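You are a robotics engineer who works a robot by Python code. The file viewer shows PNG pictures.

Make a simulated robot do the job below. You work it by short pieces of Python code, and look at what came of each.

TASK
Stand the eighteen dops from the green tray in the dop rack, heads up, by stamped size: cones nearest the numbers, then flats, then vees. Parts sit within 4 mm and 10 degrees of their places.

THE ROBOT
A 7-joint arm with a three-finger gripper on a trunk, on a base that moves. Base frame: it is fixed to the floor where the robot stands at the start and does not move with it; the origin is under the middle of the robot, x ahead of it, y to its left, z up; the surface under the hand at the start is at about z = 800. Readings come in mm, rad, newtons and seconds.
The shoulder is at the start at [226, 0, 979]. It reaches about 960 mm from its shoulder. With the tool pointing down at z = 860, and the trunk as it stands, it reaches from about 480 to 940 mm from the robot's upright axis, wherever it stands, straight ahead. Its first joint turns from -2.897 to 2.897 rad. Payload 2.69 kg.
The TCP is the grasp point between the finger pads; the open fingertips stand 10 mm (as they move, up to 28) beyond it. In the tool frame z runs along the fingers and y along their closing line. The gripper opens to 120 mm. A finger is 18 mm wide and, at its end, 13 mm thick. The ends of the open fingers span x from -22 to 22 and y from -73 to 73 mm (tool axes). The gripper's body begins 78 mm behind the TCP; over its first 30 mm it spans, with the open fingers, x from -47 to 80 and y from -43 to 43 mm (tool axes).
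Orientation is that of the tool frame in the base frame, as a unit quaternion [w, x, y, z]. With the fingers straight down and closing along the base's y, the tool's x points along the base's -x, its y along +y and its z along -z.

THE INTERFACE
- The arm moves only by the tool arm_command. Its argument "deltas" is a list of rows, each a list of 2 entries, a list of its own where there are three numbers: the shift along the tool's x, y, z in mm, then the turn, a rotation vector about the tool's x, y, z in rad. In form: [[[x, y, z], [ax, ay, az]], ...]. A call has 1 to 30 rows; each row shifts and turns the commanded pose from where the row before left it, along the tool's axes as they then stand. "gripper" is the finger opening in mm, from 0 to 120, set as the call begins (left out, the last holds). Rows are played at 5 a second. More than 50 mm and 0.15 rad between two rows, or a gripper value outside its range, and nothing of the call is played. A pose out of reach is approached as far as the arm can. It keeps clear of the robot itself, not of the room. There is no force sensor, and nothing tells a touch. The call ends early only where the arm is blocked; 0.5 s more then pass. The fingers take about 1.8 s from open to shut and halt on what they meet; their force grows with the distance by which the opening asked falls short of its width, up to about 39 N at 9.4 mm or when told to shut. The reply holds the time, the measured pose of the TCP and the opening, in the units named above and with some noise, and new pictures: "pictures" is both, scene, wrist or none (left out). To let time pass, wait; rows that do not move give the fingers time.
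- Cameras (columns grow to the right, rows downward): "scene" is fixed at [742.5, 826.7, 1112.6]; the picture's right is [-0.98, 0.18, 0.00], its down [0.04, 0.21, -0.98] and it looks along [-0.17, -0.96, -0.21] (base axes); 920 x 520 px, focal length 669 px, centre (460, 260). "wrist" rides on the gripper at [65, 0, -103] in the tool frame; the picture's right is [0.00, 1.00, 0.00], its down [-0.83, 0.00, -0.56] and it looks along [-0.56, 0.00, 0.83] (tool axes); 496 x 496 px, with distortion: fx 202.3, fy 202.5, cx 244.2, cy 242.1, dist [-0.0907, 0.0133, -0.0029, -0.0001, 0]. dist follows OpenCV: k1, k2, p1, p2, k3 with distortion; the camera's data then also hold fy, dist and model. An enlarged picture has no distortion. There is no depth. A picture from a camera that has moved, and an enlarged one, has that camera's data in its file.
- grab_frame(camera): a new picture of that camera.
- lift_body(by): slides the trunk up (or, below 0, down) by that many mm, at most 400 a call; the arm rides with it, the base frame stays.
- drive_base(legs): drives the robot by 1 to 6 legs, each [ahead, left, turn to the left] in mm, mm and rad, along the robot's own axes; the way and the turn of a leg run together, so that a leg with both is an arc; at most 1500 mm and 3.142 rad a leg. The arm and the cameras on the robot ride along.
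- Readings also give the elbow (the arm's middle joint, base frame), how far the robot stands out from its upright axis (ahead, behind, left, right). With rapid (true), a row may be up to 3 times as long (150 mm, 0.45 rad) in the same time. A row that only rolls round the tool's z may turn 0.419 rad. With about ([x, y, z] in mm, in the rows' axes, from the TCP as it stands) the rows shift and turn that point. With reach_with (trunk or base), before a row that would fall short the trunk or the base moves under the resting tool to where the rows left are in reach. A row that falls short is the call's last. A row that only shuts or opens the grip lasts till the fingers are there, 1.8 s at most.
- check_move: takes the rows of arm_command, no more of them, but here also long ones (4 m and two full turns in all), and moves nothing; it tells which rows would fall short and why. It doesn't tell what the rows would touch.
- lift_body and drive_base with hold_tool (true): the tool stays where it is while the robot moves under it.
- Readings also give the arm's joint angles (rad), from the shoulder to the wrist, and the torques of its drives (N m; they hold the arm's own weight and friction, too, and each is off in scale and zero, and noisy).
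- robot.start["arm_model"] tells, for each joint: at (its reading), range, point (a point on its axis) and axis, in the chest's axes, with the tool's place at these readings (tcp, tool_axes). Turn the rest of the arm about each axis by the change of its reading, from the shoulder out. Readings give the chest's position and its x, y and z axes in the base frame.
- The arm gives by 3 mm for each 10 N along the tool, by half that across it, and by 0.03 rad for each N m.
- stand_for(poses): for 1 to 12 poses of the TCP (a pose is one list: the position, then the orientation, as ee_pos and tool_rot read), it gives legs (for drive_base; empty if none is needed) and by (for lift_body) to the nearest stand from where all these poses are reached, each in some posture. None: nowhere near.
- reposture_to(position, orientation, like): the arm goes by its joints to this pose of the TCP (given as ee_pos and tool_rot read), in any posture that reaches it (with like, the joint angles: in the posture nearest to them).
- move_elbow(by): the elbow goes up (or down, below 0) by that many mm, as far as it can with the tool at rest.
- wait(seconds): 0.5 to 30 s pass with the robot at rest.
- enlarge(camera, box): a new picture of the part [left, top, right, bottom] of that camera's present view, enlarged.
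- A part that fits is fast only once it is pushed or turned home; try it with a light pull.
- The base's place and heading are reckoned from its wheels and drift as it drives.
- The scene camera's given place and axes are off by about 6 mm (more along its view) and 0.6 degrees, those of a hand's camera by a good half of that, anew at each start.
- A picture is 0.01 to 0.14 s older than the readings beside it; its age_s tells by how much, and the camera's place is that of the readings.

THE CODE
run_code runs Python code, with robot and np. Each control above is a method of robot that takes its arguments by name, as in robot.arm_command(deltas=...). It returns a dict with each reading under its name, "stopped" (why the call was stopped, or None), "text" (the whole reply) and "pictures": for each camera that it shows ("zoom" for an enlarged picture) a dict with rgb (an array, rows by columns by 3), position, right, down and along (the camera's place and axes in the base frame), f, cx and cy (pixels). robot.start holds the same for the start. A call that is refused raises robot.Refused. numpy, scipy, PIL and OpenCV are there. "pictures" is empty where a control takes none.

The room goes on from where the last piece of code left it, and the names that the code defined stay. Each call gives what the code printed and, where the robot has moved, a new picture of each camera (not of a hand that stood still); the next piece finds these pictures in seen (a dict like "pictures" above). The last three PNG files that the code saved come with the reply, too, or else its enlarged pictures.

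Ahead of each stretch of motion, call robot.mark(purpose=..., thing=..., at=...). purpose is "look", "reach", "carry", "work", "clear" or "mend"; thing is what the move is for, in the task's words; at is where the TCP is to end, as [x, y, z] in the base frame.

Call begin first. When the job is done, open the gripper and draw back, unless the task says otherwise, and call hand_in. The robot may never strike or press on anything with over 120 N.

Request:
begin()

```text
The code runs in /workdir/runs/start0.
t: 0.0
ee_pos: [441.6, -232.3, 1024.5]
tool_rot: [0.0, -0.001, 1.0, 0.0]
width: 120.1
joint angles: [-0.26, 1.817, 0.866, 2.087, 0.955, 2.011, 1.08]
joint torques: [-1.03, 10.07, -6.78, -3.85, -0.07, -0.06, 0.24]
elbow: [566.2, 64.0, 1088.0]
trunk travel left (down, up): [-556.0, 58.0]
robot x, y, heading: [0.4, -2.7, -0.003]
stands out: [639.0, 306.0, 306.0, 313.0]
chest position: [125.8, -0.0, 978.6]
chest axes: [[1.0, 0.0, 0.0], [0.0, 1.0, 0.0], [0.0, 0.0, 1.0]]
at 0 s; pictures: scene, wrist
```

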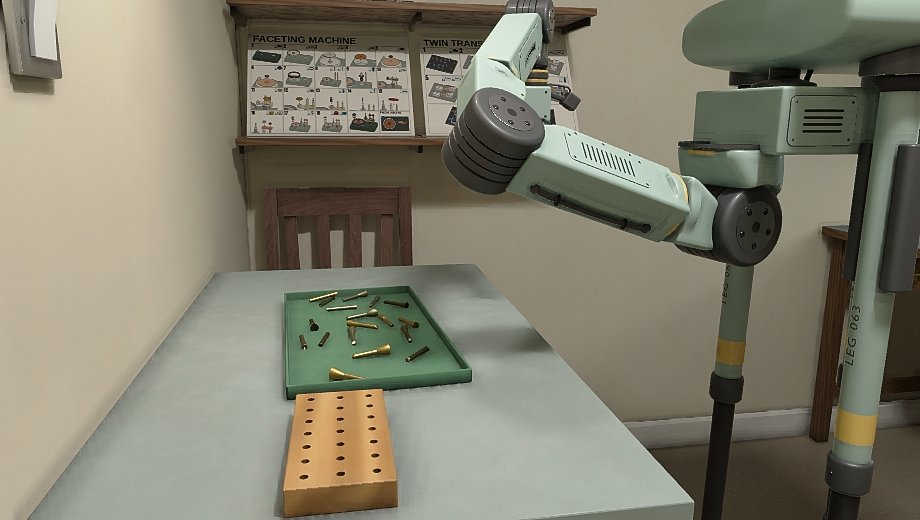

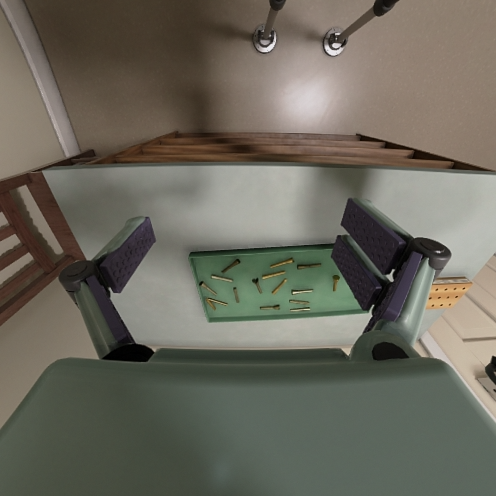

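```python
import json
from PIL import Image
print({k:(v if k!='pictures' else None) for k,v in robot.start.items()})
for k,v in robot.start['pictures'].items():
    print(k,{a:b for a,b in v.items() if a!='rgb'})
z1=robot.enlarge(camera='scene',box=[270,275,490,405])
z2=robot.enlarge(camera='scene',box=[250,380,450,520])
z3=robot.enlarge(camera='scene',box=[240,25,440,140])
print(z1['text'])
```

```text
{'stopped': None, 'text': 't: 0.0\nee_pos: [441.6, -232.3, 1024.5]\ntool_rot: [0.0, -0.001, 1.0, 0.0]\nwidth: 120.1\njoint angles: [-0.26, 1.817, 0.866, 2.087, 0.955, 2.011, 1.08]\njoint torques: [-1.03, 10.07, -6.78, -3.85, -0.07, -0.06, 0.24]\nelbow: [566.2, 64.0, 1088.0]\ntrunk travel left (down, up): [-556.0, 58.0]\nrobot x, y, heading: [0.4, -2.7, -0.003]\nstands out: [639.0, 306.0, 306.0, 313.0]\nchest position: [125.8, -0.0, 978.6]\nchest axes: [[1.0, 0.0, 0.0], [0.0, 1.0, 0.0], [0.0, 0.0, 1.0]]', 't': 0.0, 'ee_pos': [441.6, -232.3, 1024.5], 'tool_rot': [0.0, -0.001, 1.0, 0.0], 'width': 120.1, 'joint angles': [-0.26, 1.817, 0.866, 2.087, 0.955, 2.011, 1.08], 'joint torques': [-1.03, 10.07, -6.78, -3.85, -0.07, -0.06, 0.24], 'elbow': [566.2, 64.0, 1088.0], 'trunk travel left (down, up)': [-556.0, 58.0], 'robot x, y, heading': [0.4, -2.7, -0.003], 'stands out': [639.0, 306.0, 306.0, 313.0], 'chest position': [125.8, -0.0, 978.6], 'chest axes': [[1.0, 0.0, 0.0], [0.0, 1.0, 0.0], [0.0, 0.0, 1.0]], 'pictures': None, 'arm_model': {'at': [-0.26005, 1.81759, 0.86586, 2.08776, 0.95522, 2.00992, 1.08123], 'range': [[-2.86234, 2.86234], [-1.15192, 2.16421], [-2.56563, 2.56563], [0.03491, 2.56563], [-2.86234, 2.86234], [-2.00713, 2.00713], [-3.00197, 3.00197]], 'point': [[100.0, 0.0, 100.0], [100.0, 0.0, 0.0], [201.2, 26.9, 26.4], [438.9, 62.3, 110.1], [419.3, -35.6, 177.6],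 [315.0, -231.0, 281.7], [315.0, -231.1, 211.7]], 'axis': [[0.0, 0.0, -1.0], [0.2571, -0.9664, 0.0], [0.9371, 0.2493, 0.2443], [0.3464, -0.5783, -0.7386], [-0.426, -0.7985, 0.4254], [0.8824, -0.4705, 0.0004], [0.0002, -0.0005, -1.0]], 'slides': [False, False, False, False, False, False, False], 'tcp': [315.1, -231.1, 46.3], 'tool_axes': [[-1.0, 0.0003, -0.0002], [0.0003, 1.0, -0.0005], [0.0002, -0.0005, -1.0]]}}
scene {'position': array([ 742.5,  826.7, 1112.6]), 'right': array([-0.9842,  0.1773,  0.    ]), 'down': array([ 0.0379,  0.2106, -0.9768]), 'along': array([-0.1732, -0.9614, -0.2139]), 'f': 668.7, 'cx': 460.0, 'cy': 260.0, 'age_s': 0.075}
wrist {'position': array([ 377.6, -232.6, 1126.9]), 'right': array([-0.0035,  1.    , -0.0012]), 'down': array([0.831 , 0.0035, 0.5562]), 'along': array([ 0.5562,  0.0009, -0.831 ]), 'f': 202.3, 'cx': 244.2, 'cy': 242.1, 'fy': 202.5, 'dist': array([-0.0907,  0.0133, -0.0029, -0.0001,  0.    ]), 'model': 'radial', 'age_s': 0.021}
4.00 times; it has an f, cx and cy of its own
at 0 s; pictures: 002_zoom.png, 003_zoom.png, 004_zoom.png
```

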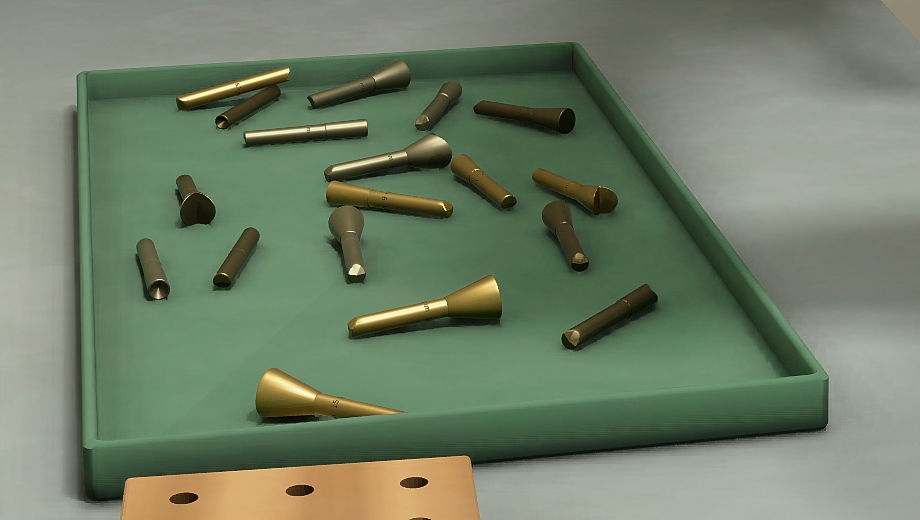

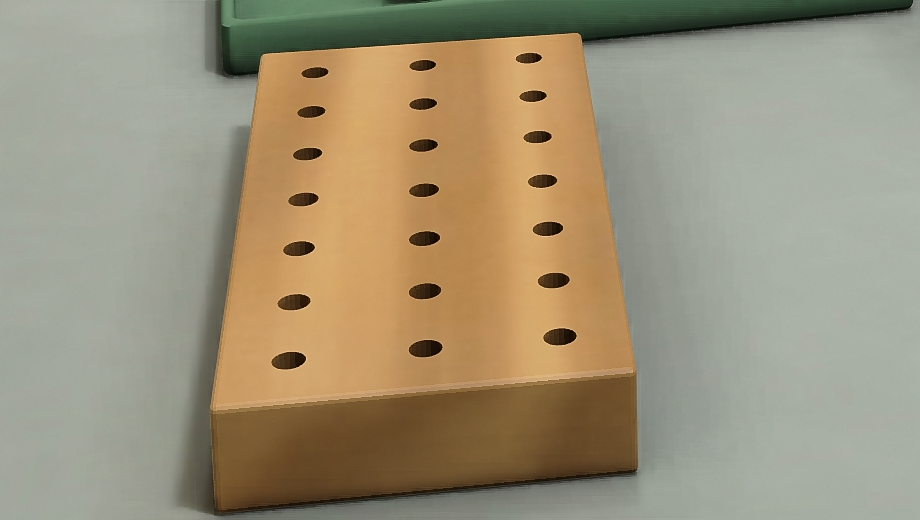

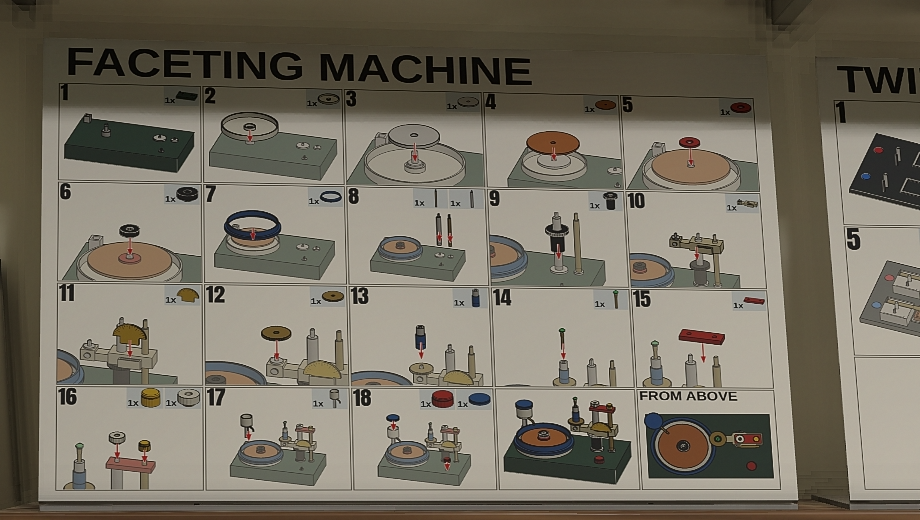

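```python
z1=robot.enlarge(camera='wrist',box=[410,255,490,335])
z2=robot.enlarge(camera='wrist',box=[185,225,275,315])
z3=robot.enlarge(camera='wrist',box=[255,235,345,325])
for z in (z1,z2,z3):
    print(z['text']); print({a:b for a,b in z['pictures']['zoom'].items() if a!='rgb'}, z['pictures']['zoom']['rgb'].shape)
```

```text
4.53 times; it has an f, cx and cy of its own
{'position': array([ 377.6, -232.6, 1126.9]), 'right': array([-0.0035,  1.    , -0.0012]), 'down': array([0.831 , 0.0035, 0.5562]), 'along': array([ 0.5562,  0.0009, -0.831 ]), 'f': 915.6, 'cx': -800.6, 'cy': -32.6, 'age_s': 0.021} (496, 496, 3)
5.40 times; it has an f, cx and cy of its own
{'position': array([ 377.6, -232.6, 1126.9]), 'right': array([-0.0035,  1.    , -0.0012]), 'down': array([0.831 , 0.0035, 0.5562]), 'along': array([ 0.5562,  0.0009, -0.831 ]), 'f': 1092.4, 'cx': 326.8, 'cy': 92.7, 'age_s': 0.021} (496, 496, 3)
5.26 times; it has an f, cx and cy of its own
{'position': array([ 377.6, -232.6, 1126.9]), 'right': array([-0.0035,  1.    , -0.0012]), 'down': array([0.831 , 0.0035, 0.5562]), 'along': array([ 0.5562,  0.0009, -0.831 ]), 'f': 1063.7, 'cx': -56.9, 'cy': 39.0, 'age_s': 0.021} (496, 496, 3)
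at 0 s; pictures: 005_zoom.png, 006_zoom.png, 007_zoom.png
```

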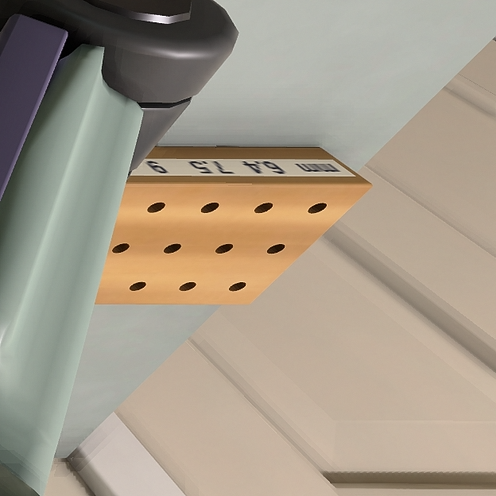

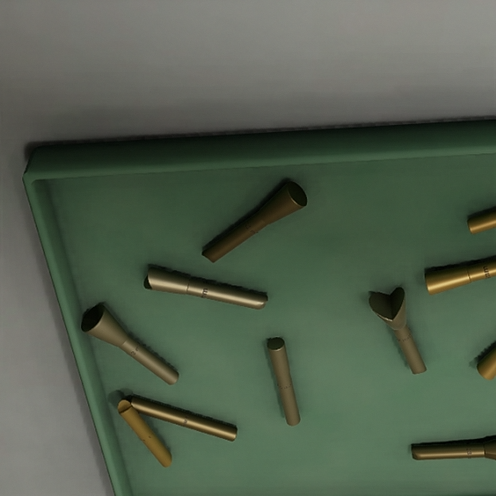

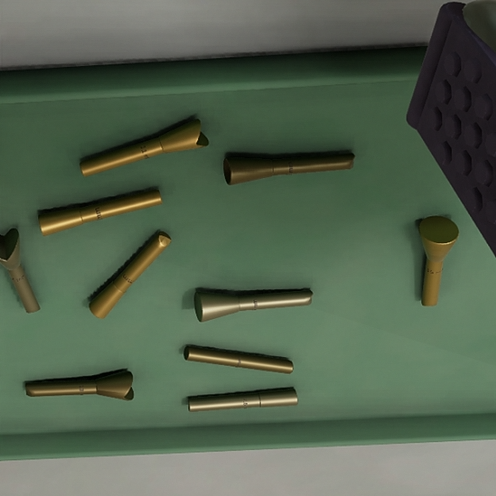

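```python
import cv2
from scipy.spatial.transform import Rotation as Rot
np.set_printoptions(precision=2,suppress=True,linewidth=160)
def ray(p,u,v):
    if 'dist' in p and p['dist'] is not None:
        K=np.array([[p['f'],0,p['cx']],[0,p.get('fy',p['f']),p['cy']],[0,0,1]])
        x,y=cv2.undistortPoints(np.array([[[u,v]]],float),K,np.array(p['dist'],float))[0,0]
    else:
        x=(u-p['cx'])/p['f']; y=(v-p['cy'])/p['f']
    d=np.array(p['along'])+x*np.array(p['right'])+y*np.array(p['down'])
    return np.array(p['position'],float), d/np.linalg.norm(d)
def onz(p,u,v,z):
    o,d=ray(p,u,v); return o+d*(z-o[2])/d[2]
def proj(p,X):
    X=np.atleast_2d(X)-np.array(p['position'])
    c=np.stack([X@np.array(p['right']),X@np.array(p['down']),X@np.array(p['along'])],1)
    if 'dist' in p and p['dist'] is not None:
        K=np.array([[p['f'],0,p['cx']],[0,p.get('fy',p['f']),p['cy']],[0,0,1]])
        return cv2.projectPoints(c,np.zeros(3),np.zeros(3),K,np.array(p['dist'],float))[0][:,0]
    return np.stack([p['cx']+p['f']*c[:,0]/c[:,2],p['cy']+p['f']*c[:,1]/c[:,2]],1)
def tri(*rs):
    A=np.zeros((3,3));b=np.zeros(3)
    for o,d in rs:
        M=np.eye(3)-np.outer(d,d);A+=M;b+=M@o
    X=np.linalg.solve(A,b)
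    return X,[round(float(np.linalg.norm(np.cross(X-o,d))),2) for o,d in rs]
def zoom(cam,box):
    return robot.enlarge(camera=cam,box=[float(b) for b in box])['pictures']['zoom']
S0=robot.start['pictures']['scene'];W0=robot.start['pictures']['wrist']
wr0=z1['pictures']['zoom'];wt0a=z2['pictures']['zoom'];wt0b=z3['pictures']['zoom']
st0=zoom('scene',[270,275,490,405]); sr0=zoom('scene',[250,380,450,520])
# rack holes
print('hole front last',tri(ray(sr0,560,337),ray(wr0,317,208)))
print('hole mid last',tri(ray(sr0,425,348),ray(wr0,276,248)))
print('hole back last',tri(ray(sr0,289,360),ray(wr0,237,286)))
print('hole front 4',tri(ray(sr0,542,181),ray(wr0,156,207)))
print('rack top corner',tri(ray(sr0,635,372),ray(wr0,372,184)))
print('rack bottom corner',tri(ray(sr0,637,470),ray(wr0,322,147)))
print('tray top corner',tri(ray(st0,577,42),ray(wt0a,24,176)))
for n,(u,v) in dict(t1=(693,502),t2=(476,264),t3=(215,272),t4=(27,519)).items():
    print(n,onz(S0,u,v,800))
print(onz(W0,45,169,800),onz(W0,490,172,800),onz(W0,494,255,800),onz(W0,420,340,800))
```

```text
hole front last (array([720.98, 312.92, 820.53]), [0.36, 0.36])
hole mid last (array([750.79, 312.47, 820.5 ]), [0.16, 0.16])
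hole back last (array([780.68, 311.82, 820.42]), [0.38, 0.38])
hole front 4 (array([721.03, 234.64, 820.22]), [0.33, 0.33])
rack top corner (array([705.36, 329.42, 819.67]), [0.17, 0.17])
rack bottom corner (array([705.15, 329.67, 795.62]), [0.12, 0.12])
tray top corner (array([ 625.95, -343.16,  809.56]), [1.19, 1.19])
t1 [465.7  373.06 800.  ]
t2 [ 462.93 -533.13  800.  ]
t3 [ 996.54 -554.54  800.  ]
t4 [995.21 301.7  800.  ]
[ 449.9  -571.75  800.  ] [448.11 202.07 800.  ] [633.75 356.38 800.  ] [989.99 356.67 800.  ]
at 0 s; pictures: 008_zoom.png, 009_zoom.png
```

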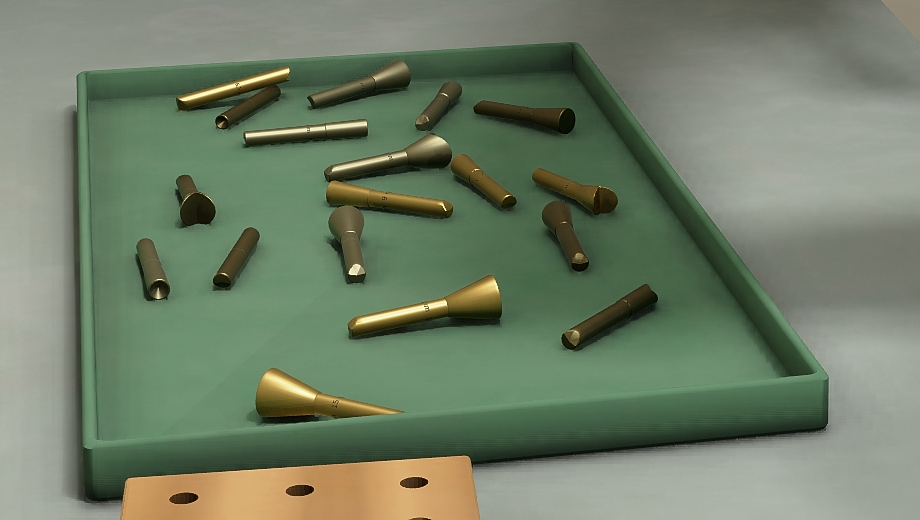

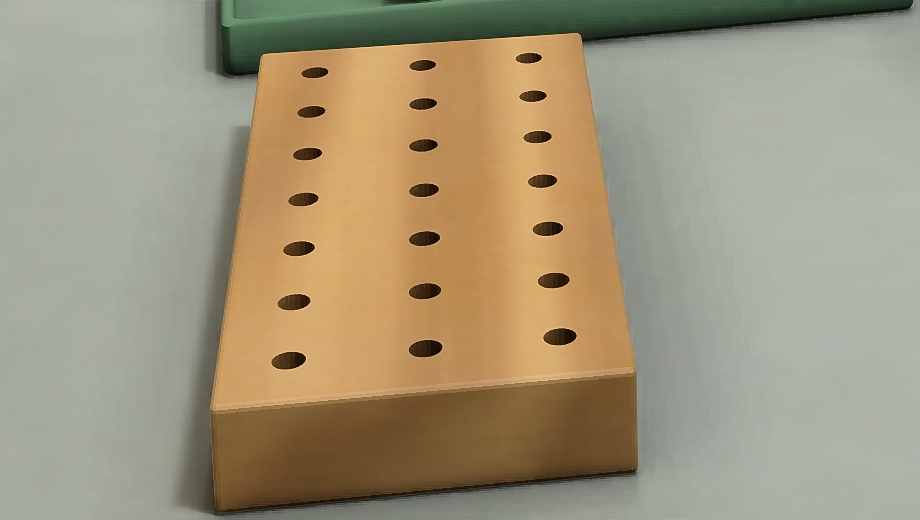

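```python
def save(p,name,scale=1,gamma=1.0):
    a=p['rgb'] if isinstance(p,dict) else p
    a=(255*(a/255.0)**gamma).astype(np.uint8)
    if scale!=1: a=cv2.resize(a,None,fx=scale,fy=scale,interpolation=cv2.INTER_CUBIC)
    Image.fromarray(a).save(name)
sa=zoom('scene',[295,280,430,335]); sb=zoom('scene',[295,310,440,388])
save(sa,'a.png',1.6,0.75);save(sb,'b.png',1.6,0.75)
sc=zoom('scene',[430,0,600,130]); save(sc,'c.png',1.2,0.8)
print(sa['f'],sb['f'],sa['rgb'].shape)
```

```text
4557.0 4242.7 (520, 920, 3)
at 0 s; pictures: a.png, b.png, c.png
```

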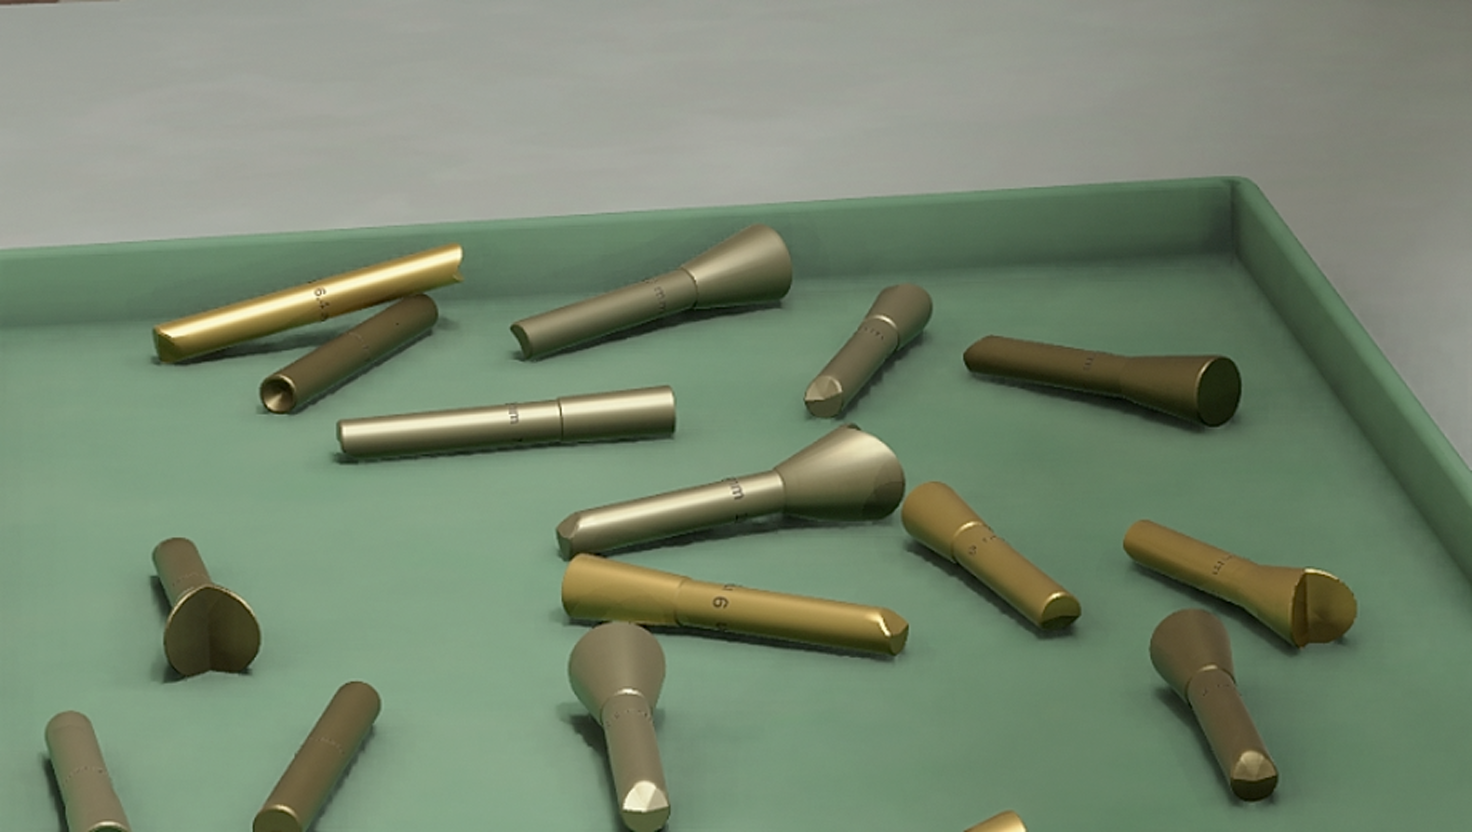

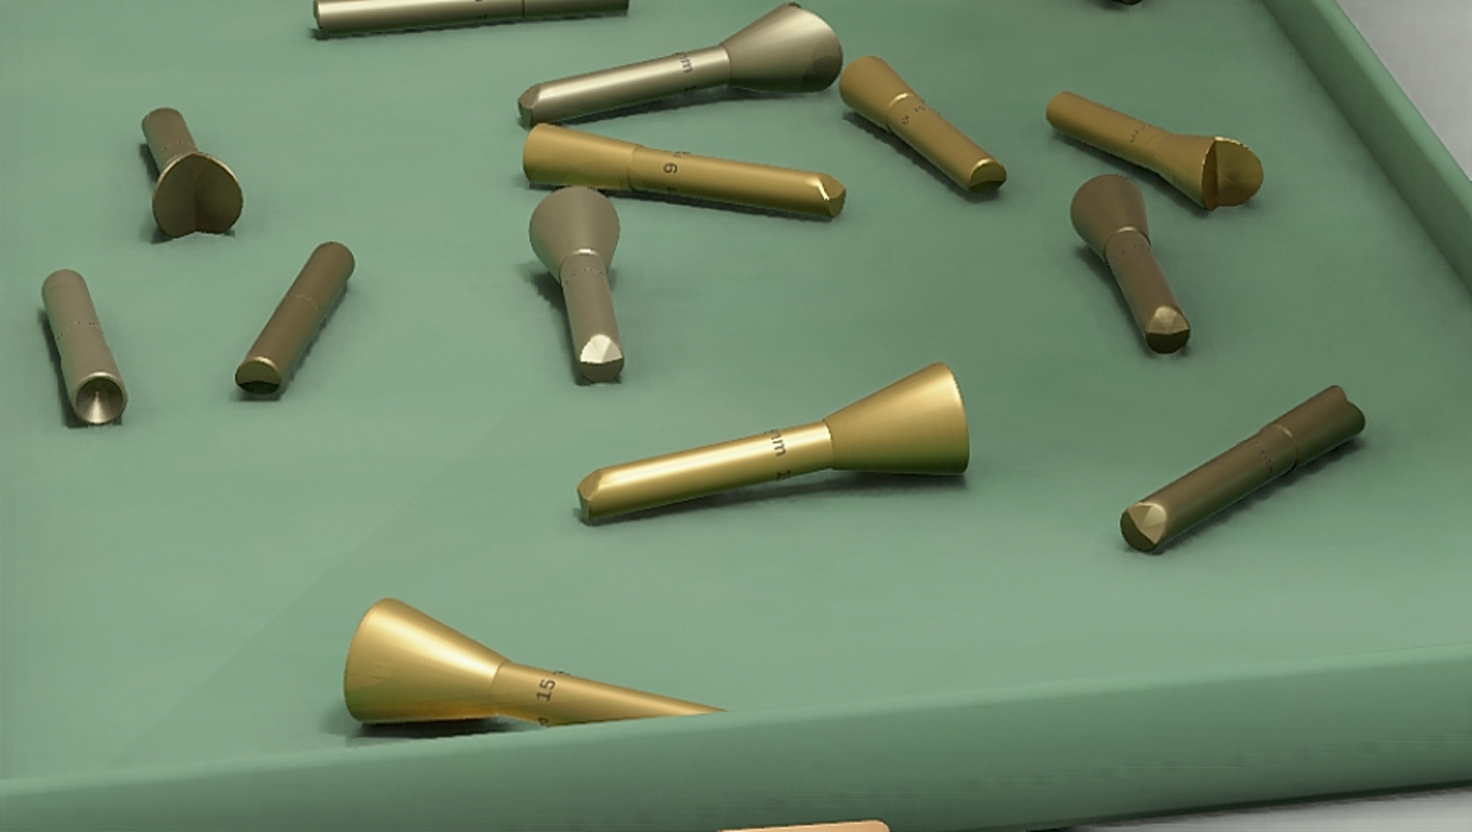

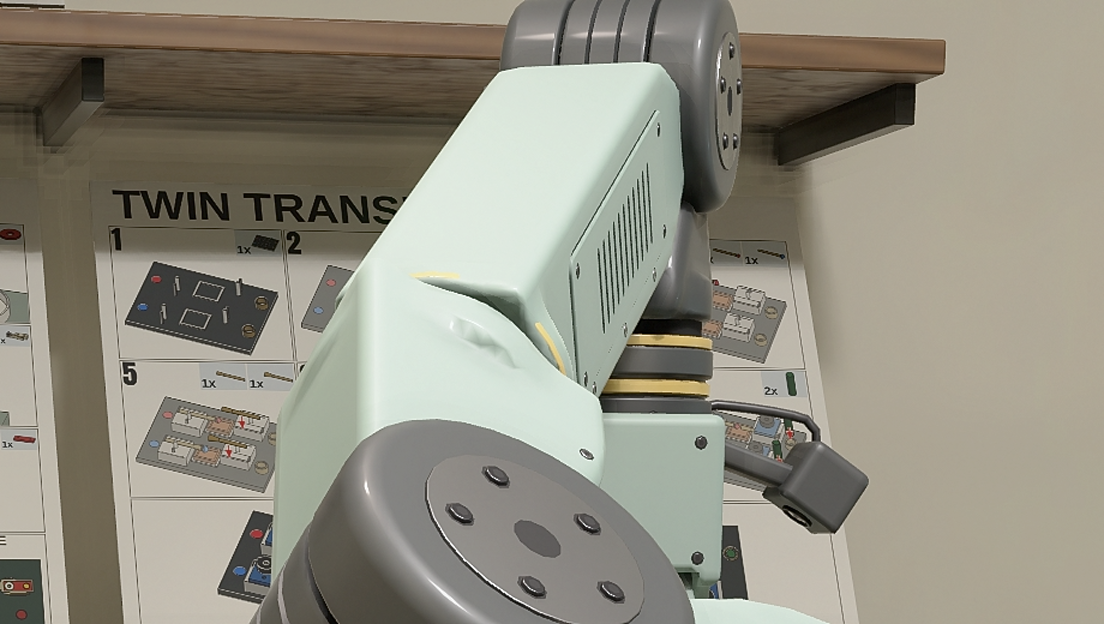

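```python
def R16(p,u,v): return ray(p,(u+0.5)/1.6-0.5,(v+0.5)/1.6-0.5)
obs={1:(sa,(1220,390),(968,357),wt0a,(296,193),(208,256)),
2:(sa,(905,305),(825,397),wt0a,(148,276),(266,300)),
3:(sa,(775,260),(518,338),wt0a,(92,318),(176,379)),
4:(sa,(460,263),(163,345),wt0a,(122,403),(168,463)),
5:(sa,(278,394),(425,310),wt0a,(236,434),(132,403)),
6:(sa,(672,410),(340,438),wt0a,(275,343),(293,422)),
7:(sa,(875,470),(565,535),wt0a,(387,303),(419,371)),
8:(sa,(1320,605),(1135,538),wt0b,(200,133),(82,168)),
9:(sa,(925,505),(1060,612),wt0b,(40,222),(160,195)),
10:(sa,(575,585),(900,632),wt0b,(95,312),(165,238)),
11:(sa,(1188,645),(1255,777),wt0b,(228,168),(353,158)),
12:(sa,(617,665),(645,810),wt0b,(200,305),(312,296)),
13:(sb,(338,260),(258,377),wt0b,(186,352),(293,367)),
14:(sb,(100,398),(62,285),wt0b,(297,396),(189,403)),
15:(sb,(197,195),(160,122),wt0b,(130,385),(27,388)),
16:(sb,(955,418),(588,495),wt0b,(438,230),(430,303))}
D0={}
for k,(p,h,t,w,wh,wtl) in obs.items():
    H,e1=tri(R16(p,*h),ray(w,*wh));T,e2=tri(R16(p,*t),ray(w,*wtl))
    D0[k]=(H,T)
    print(k,H,T,'L %.1f'%np.linalg.norm(H-T),'az(tail->head) %.0f'%np.degrees(np.arctan2(*(H-T)[[1,0]])),e1,e2)
f1=zoom('wrist',[50,205,200,365]);f2=zoom('wrist',[315,185,465,365])
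save(f1,'a.png',1.6,0.6);save(f2,'b.png',1.6,0.6)
```

```text
1 [ 640.26 -243.61  801.72] [ 675.94 -279.57  798.45] L 50.8 az(tail->head) 135 [0.89, 0.89] [0.54, 0.54]
2 [ 684.42 -304.02  800.8 ] [ 699.18 -256.88  799.6 ] L 49.4 az(tail->head) -107 [0.78, 0.78] [0.45, 0.45]
3 [ 704.45 -328.28  803.37] [ 745.4  -297.21  800.41] L 51.5 az(tail->head) -143 [1.62, 1.62] [0.88, 0.88]
4 [ 753.99 -320.66  806.63] [ 800.71 -304.75  800.66] L 49.7 az(tail->head) -161 [0.7, 0.7] [1.7, 1.7]
5 [ 781.85 -272.66  800.24] [ 760.16 -317.64  800.51] L 49.9 az(tail->head) 64 [0.93, 0.93] [1.38, 1.38]
6 [ 722.85 -253.54  800.21] [ 772.39 -246.54  800.67] L 50.0 az(tail->head) -172 [1.08, 1.08] [1.31, 1.31]
7 [ 695.13 -206.97  803.47] [ 739.76 -191.63  800.29] L 47.3 az(tail->head) -161 [1.7, 1.7] [1.03, 1.03]
8 [ 637.56 -131.88  802.53] [ 658.8  -176.02  799.51] L 49.1 az(tail->head) 116 [0.66, 0.66] [0.19, 0.19]
9 [ 687.48 -191.6   801.05] [ 672.4  -143.    799.91] L 50.9 az(tail->head) -73 [0.17, 0.17] [0.5, 0.5]
10 [ 738.96 -164.17  801.62] [ 695.24 -138.16  800.36] L 50.9 az(tail->head) -31 [1.36, 1.36] [1.18, 1.18]
11 [ 656.63 -118.1   801.96] [652.83 -68.28 799.99] L 50.0 az(tail->head) -86 [0.04, 0.04] [0.06, 0.06]
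12 [ 733.4  -118.98  803.62] [731.06 -69.33 800.32] L 49.8 az(tail->head) -87 [0.43, 0.43] [0.45, 0.45]
13 [ 767.26 -120.06  800.58] [777.14 -69.32 801.15] L 51.7 az(tail->head) -101 [0.87, 0.87] [0.62, 0.62]
14 [797.76 -63.67 801.4 ] [ 804.98 -113.85  800.6 ] L 50.7 az(tail->head) 98 [0.54, 0.54] [0.08, 0.08]
15 [ 787.43 -144.21  803.52] [ 794.46 -191.79  800.14] L 48.2 az(tail->head) 98 [0.56, 0.56] [0.35, 0.35]
16 [686.18 -27.14 804.66] [734.21 -16.7  800.85] L 49.3 az(tail->head) -168 [1.03, 1.03] [0.77, 0.77]
at 0 s; pictures: a.png, b.png
```

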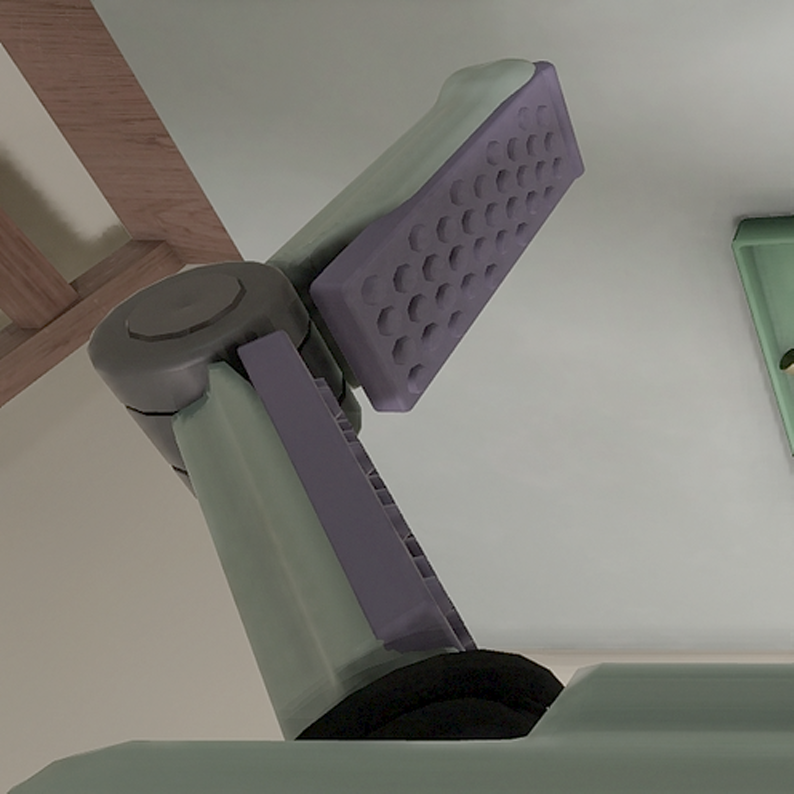

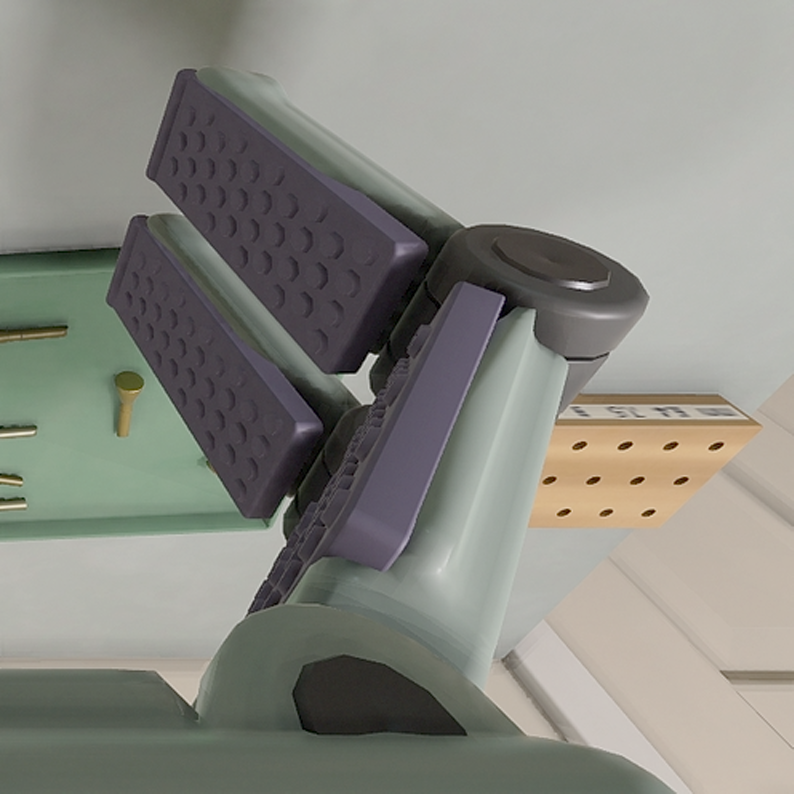

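```python
def Rq(q): return Rot.from_quat([q[1],q[2],q[3],q[0]]).as_matrix()
def qR(R):
    q=Rot.from_matrix(R).as_quat(); return [q[3],q[0],q[1],q[2]]
P0=np.array(robot.start['ee_pos']);Rt0=Rq(robot.start['tool_rot'])
def toolray(p,u,v,P,R):
    o,d=ray(p,u,v); return R.T@(o-P),R.T@d
print(Rt0.T@(W0['position']-P0),Rt0.T@W0['right'],Rt0.T@W0['down'],Rt0.T@W0['along'])
def ony(p,u,v,y):
    o,d=toolray(p,u/1.6,v/1.6,P0,Rt0); return o+d*(y-o[1])/d[1]
for uv in [(553,63),(584,174),(342,290),(410,408)]: print('S',ony(f1,*uv,-60))
for uv in [(179,70),(146,177),(392,258),(330,371)]: print('A',ony(f2,*uv,60))
for uv in [(133,216),(106,302),(294,434),(246,517)]: print('B',ony(f2,*uv,60))
print('knuckle S',[ony(f1,*uv,y) for uv,y in [((185,308),-66),((185,308),-70)]])
print('knuckle A',[ony(f2,*uv,y) for uv,y in [((550,255),66),((550,255),70)]])
print(proj(W0,np.array([[680,100,798],[760,100,798],[700,50,798],[780,50,798]])))
for uv in [(84,443),(828,375),(77,73),(577,42)]: print('tray top',onz(st0,*uv,810))
for uv in [(88,500),(828,428)]: print('tray bottom',onz(st0,*uv,796))
for uv in [(1350,408),(1140,528),(370,660),(720,722)]:
    o,d=R16(sb,*uv); print(o+d*(801-o[2])/d[2], o+d*(805-o[2])/d[2])
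import inspect
print([m for m in dir(robot) if not m.startswith('_')])
```

```text
[  64.     -0.17 -102.4 ] [0. 1. 0.] [-0.83  0.   -0.56] [-0.56 -0.    0.83]
S [  7.5  -60.    10.02]
S [-10.88 -60.     9.55]
S [  8.43 -60.   -38.96]
S [ -8.52 -60.   -38.25]
A [21.73 60.    6.22]
A [ 3.9  60.    6.16]
A [ 21.15  60.   -40.95]
A [  6.38  60.   -40.93]
B [-3.56 60.    6.43]
B [-21.64  60.     6.55]
B [ -3.53  60.   -40.75]
B [-18.95  60.   -40.4 ]
knuckle S [array([ 13.67, -66.  , -47.23]), array([ 10.62, -70.  , -43.88])]
knuckle A [array([ 26.62,  66.  , -48.31]), array([ 24.36,  70.  , -45.04])]
[[388.6  272.03]
 [375.66 295.75]
 [365.41 278.86]
 [354.46 301.61]]
tray top [811.01  90.02 810.  ]
tray top [592.56  76.63 810.  ]
tray top [ 843.21 -323.34  810.  ]
tray top [ 625.56 -338.19  810.  ]
tray bottom [810.12  97.88 796.  ]
tray bottom [593.98  84.03 796.  ]
[632.46 -29.88 801.  ] [633.87 -18.89 805.  ]
[664.67   9.68 801.  ] [665.67  20.17 805.  ]
[760.97  37.46 801.  ] [760.73  47.59 805.  ]
[720.06  64.5  801.  ] [720.34  74.28 805.  ]
['Refused', 'start']
at 0 s; pictures: none, as the robot has not moved
```

```python
for n,uv in [('mm',(316,168)),('6.4',(262,168)),('7.5',(211,168)),('9',(157,168))]:
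    o,d=ray(wr0,*uv); print(n,o+d*(705.2-o[0])/d[0])
for i in range(4):
    g=robot.grab_frame(camera='wrist')
    print({k:v for k,v in g.items() if k not in('pictures',)}, {a:(np.round(b,4).tolist() if hasattr(b,'tolist') else b) for a,b in g['pictures']['wrist'].items() if a in('position','right','along')})
c=robot.check_move(deltas=[[[-250,30,150],[0,0,0]]])
print(c)
```

```text
mm [705.2  312.45 809.74]
6.4 [705.2  285.98 809.86]
7.5 [705.2  260.99 809.97]
9 [705.2  234.55 810.1 ]
{'stopped': None, 'text': 'taken', 'taken': ''} {'position': [377.6, -232.6, 1126.9], 'right': [-0.0035, 1.0, -0.0012], 'along': [0.5562, 0.0009, -0.831]}
{'stopped': None, 'text': 'taken', 'taken': ''} {'position': [377.6, -232.6, 1126.9], 'right': [-0.0035, 1.0, -0.0012], 'along': [0.5562, 0.0009, -0.831]}
{'stopped': None, 'text': 'taken', 'taken': ''} {'position': [377.6, -232.6, 1126.9], 'right': [-0.0035, 1.0, -0.0012], 'along': [0.5562, 0.0009, -0.831]}
{'stopped': None, 'text': 'taken', 'taken': ''} {'position': [377.6, -232.6, 1126.9], 'right': [-0.0035, 1.0, -0.0012], 'along': [0.5562, 0.0009, -0.831]}
{'stopped': None, 'text': 'every row is in reach', 'every row is in reach': '', 'pictures': {}}
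at 0 s; pictures: scene, wrist
```

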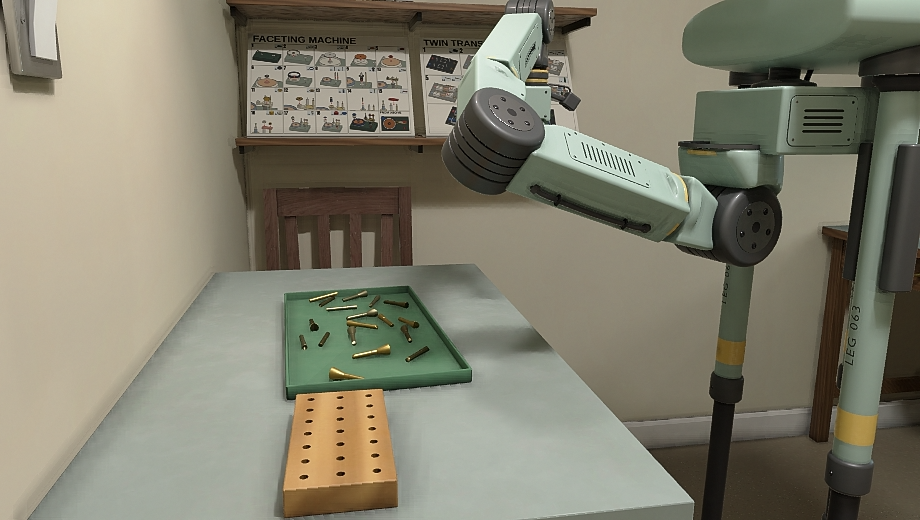

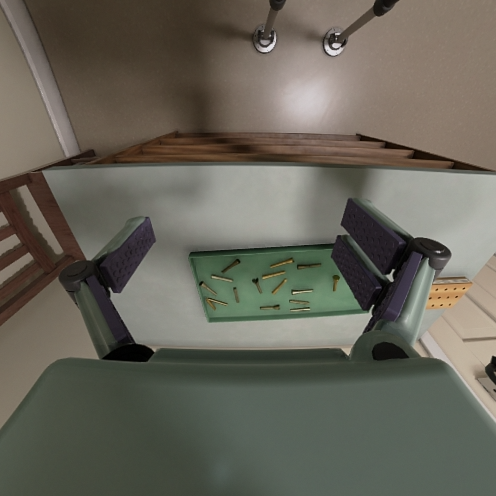

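```python
AM=robot.start['arm_model']
q_at=np.array(AM['at']);q_rng=np.array(AM['range']);Jp=np.array(AM['point']);Ja=np.array(AM['axis']);Ja/=np.linalg.norm(Ja,axis=1)[:,None]
CH=np.array(robot.start['chest position'])
Rtool0=Rot.from_matrix(np.array(AM['tool_axes']).T).as_matrix()
def fk(q,ch=None,full=False):
    ch=CH if ch is None else np.array(ch)
    R=np.eye(3);t=np.zeros(3);pts=[];axs=[]
    for i in range(7):
        pts.append(R@Jp[i]+t+ch);axs.append(R@Ja[i])
        Ri=Rot.from_rotvec(Ja[i]*(q[i]-q_at[i])).as_matrix()
        t=t+R@(Jp[i]-Ri@Jp[i]);R=R@Ri
    P=R@np.array(AM['tcp'])+t+ch;Rt=R@Rtool0
    return (P,Rt,np.array(pts),np.array(axs)) if full else (P,Rt)
def ik(P,R,q,ch=None,it=60,qpref=None,kn=0.0):
    q=np.array(q,float)
    for _ in range(it):
        p,r,pts,axs=fk(q,ch,True)
        e=np.r_[(P-p)/300,Rot.from_matrix(R@r.T).as_rotvec()]
        J=np.vstack([np.cross(axs,p-pts).T/300,axs.T])
        Jp_=J.T@np.linalg.inv(J@J.T+1e-5*np.eye(6))
        dq=Jp_@e
        # keep off limits
        m=0.15
        g=np.where(q>q_rng[:,1]-m,(q_rng[:,1]-m)-q,0)+np.where(q<q_rng[:,0]+m,(q_rng[:,0]+m)-q,0)
        if qpref is not None: g=g+kn*(qpref-q)
        dq+=(np.eye(7)-Jp_@J)@g*0.5
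        n=np.abs(dq).max()
        if n>0.2:dq*=0.2/n
        q=q+dq
        if np.linalg.norm(e)<1e-5 and n<1e-3:break
    return q,np.linalg.norm(e)
Z=np.array([0,0,1.])
def Rpick(az,th=0.0):
    "az: heading tail->head (rad); tool x toward head; th: lean so fingers point toward the tail"
    h=np.array([np.cos(az),np.sin(az),0]); z=-Z*np.cos(th)-h*np.sin(th); x=h*np.cos(th)-Z*np.sin(th)
    return np.stack([x,np.cross(z,x),z],1)
def Rplace(psi,phi):
    "psi: heading of the fingers; phi: tilt below horizontal"
    a=np.array([np.cos(psi),np.sin(psi),0]); z=a*np.cos(phi)-Z*np.sin(phi); x=Z*np.cos(phi)+a*np.sin(phi)
    return np.stack([x,np.cross(z,x),z],1)
def Rgen(az,pitch):
    "az heading of tool x when pointing down; pitch: 0 down, pi/2 horizontal along az"
    return Rplace(az,np.pi/2-pitch)
rad=np.radians
def sim(P0,az0,p0,P1,az1,p1,q,n=25,show=False):
    for s in np.linspace(0,1,n)[1:]:
        q,e=ik(P0+(P1-P0)*s,Rgen(az0+(az1-az0)*s,p0+(p1-p0)*s),q)
        if show: print(q,round(e,4),fk(q,None,True)[2][3])
    return q
for sgn in (1,-1):
    q=sim(P0,sgn*np.pi,0,np.array([700,-200,830.]),0,0,q_at); print(sgn,'az0',q,fk(q,None,True)[2][3])
    q=sim(np.array([700,-200,830.]),0,0,np.array([755,230,855.]),rad(-10),rad(83),q); print('place',q,fk(q,None,True)[2][3:6])
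q=sim(P0,np.pi,0,np.array([700,-200,830.]),rad(199),0,q_at); print('D7',q,fk(q,None,True)[2][3])
```

```text
1 az0 [-0.44  1.53  1.32  1.73  1.57  1.83  5.01] [565.88 123.17 973.33]
place [-1.14  2.33  2.69  2.12  4.19  1.04  3.08] [[ 358.56  249.58 1204.29]
 [ 426.26  274.5  1107.75]
 [ 524.94  270.66  883.82]]
-1 az0 [-0.47  2.01  1.73  1.73  1.15  1.36 -1.18] [ 534.86  116.07 1126.48]
place [-1.82  1.36  1.72  2.12  2.71  0.18 -0.89] [[171.9  348.27 897.01]
 [291.94 345.56 886.64]
 [524.93 270.69 883.7 ]]
D7 [-0.47  1.65  1.42  1.73  1.47  1.71  1.54] [ 561.62  130.01 1012.88]
at 0 s; pictures: none, as the robot has not moved
```

```python
class St: pass
C=St(); C.P=np.array([441.2,-231.8,1024.7]); C.R=Rgen(np.pi,0); C.az=np.pi; C.grip=120
LOG=[]
def rows_from(poses,P=None,R=None):
    P=C.P.copy() if P is None else P; R=C.R.copy() if R is None else R
    rows=[]
    for p,r in poses:
        rows.append([(R.T@(p-P)).tolist(),Rot.from_matrix(R.T@r).as_rotvec().tolist()]); P=p;R=r
    return rows
def lin_poses(P0,az0,p0,P1,az1,p1,n):
    return [(P0+(P1-P0)*s,Rgen(az0+(az1-az0)*s,p0+(p1-p0)*s)) for s in np.linspace(0,1,n+1)[1:]]
Pa=np.array([710,-200,880.]);Pb=np.array([755,160,890.])
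ps=lin_poses(C.P,np.pi,0,Pa,rad(199),0,3)+lin_poses(Pa,rad(199),0,Pb,rad(-10),rad(80),20)+[(Pb-Z*40,Rgen(rad(-10),rad(80)))]
print(robot.check_move(deltas=rows_from(ps))['text'])
# self-motion at placing pose
def swivel(P,R,q,n=14,step=0.15):
    out=[]
    for sg in (1,-1):
        qq=q.copy();prev=None
        for i in range(n):
            p,r,pts,axs=fk(qq,None,True);J=np.vstack([np.cross(axs,p-pts).T/300,axs.T])
            v=np.linalg.svd(J)[2][-1]
            if prev is None: v=v*sg*np.sign(v[0])
            elif v@prev<0:v=-v
            prev=v;qq=qq+v*step*2
            for _ in range(5):
                p,r,pts,axs=fk(qq,None,True);J=np.vstack([np.cross(axs,p-pts).T/300,axs.T])
                qq=qq+np.linalg.pinv(J)@np.r_[(P-p)/300,Rot.from_matrix(R@r.T).as_rotvec()]
            print(sg,qq,fk(qq,None,True)[2][3],'OK' if np.all((qq>q_rng[:,0])&(qq<q_rng[:,1])) else '')
q=np.array([-1.82,1.36,1.72,2.12,2.71,0.18,-0.89]);Pp=np.array([755,230,855.]);Rp=Rgen(rad(-10),rad(83))
q,e=ik(Pp,Rp,q);swivel(Pp,Rp,q,12)
```

```text
would fall short: row 10, 11, 12, 13, 14, 15, 16, 17, 18, 19, 20, 21, 22, 23, 24 (row 10: joint 6, 7 at its end (1 is at the shoulder); short by 12.0 mm and 0.14 rad; another posture of the arm reaches the last pose; with reach_with the robot looks for a place from which the rows are in reach)
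1 [-1.82  1.39  1.74  2.12  2.91  0.16 -1.11] [173.27 351.21 909.71] 
1 [-1.81  1.43  1.76  2.12  3.11  0.16 -1.33] [174.88 353.55 921.46] 
1 [-1.8   1.46  1.78  2.12  3.3   0.16 -1.55] [176.79 355.5  933.05] 
1 [-1.8   1.5   1.8   2.12  3.5   0.17 -1.78] [179.2  357.19 945.5 ] 
1 [-1.79  1.54  1.82  2.12  3.7   0.19 -2.  ] [182.49 358.66 960.08] 
1 [-1.77  1.6   1.85  2.12  3.88  0.22 -2.22] [187.49 359.71 978.84] 
1 [-1.75  1.68  1.9   2.12  4.05  0.28 -2.44] [ 195.93  359.54 1004.98] 
1 [-1.7   1.78  1.97  2.12  4.17  0.38 -2.64] [ 210.71  355.94 1041.35] 
1 [-1.64  1.92  2.07  2.12  4.24  0.51 -2.81] [ 233.98  345.57 1085.22] 
1 [-1.54  2.06  2.21  2.12  4.26  0.66 -2.94] [ 264.49  326.98 1128.4 ] 
1 [-1.41  2.18  2.36  2.12  4.25  0.8  -3.05] [ 298.35  302.02 1164.  ] 
1 [-1.27  2.28  2.54  2.12  4.22  0.94 -3.14] [ 332.28  273.6  1189.93] 
-1 [-1.83  1.31  1.69  2.12  2.52  0.2  -0.67] [170.74 343.96 881.04] OK
-1 [-1.84  1.24  1.66  2.12  2.34  0.24 -0.45] [170.19 337.28 860.25] OK
-1 [-1.84  1.15  1.61  2.12  2.18  0.31 -0.23] [171.35 325.69 830.9 ] OK
-1 [-1.84  1.02  1.53  2.12  2.08  0.43 -0.04] [176.92 305.73 791.53] OK
-1 [-1.83  0.86  1.43  2.12  2.03  0.57  0.12] [189.95 275.84 747.34] OK
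-1 [-1.78  0.69  1.3   2.12  2.03  0.72  0.24] [210.54 239.16 707.63] OK
-1 [-1.69  0.55  1.14  2.12  2.04  0.86  0.34] [234.89 202.11 678.72] OK
-1 [-1.55  0.44  0.95  2.12  2.07  0.97  0.42] [258.09 170.27 661.08] OK
-1 [-1.38  0.36  0.74  2.12  2.1   1.06  0.47] [277.64 145.27 651.39] OK
-1 [-1.2   0.32  0.52  2.12  2.12  1.12  0.52] [293.73 125.69 646.27] OK
-1 [-1.01  0.29  0.3   2.12  2.14  1.18  0.55] [307.53 109.52 643.67] OK
-1 [-0.81  0.28  0.09  2.12  2.16  1.22  0.59] [320.19  95.16 642.61] OK
at 0 s; pictures: scene, wrist
```

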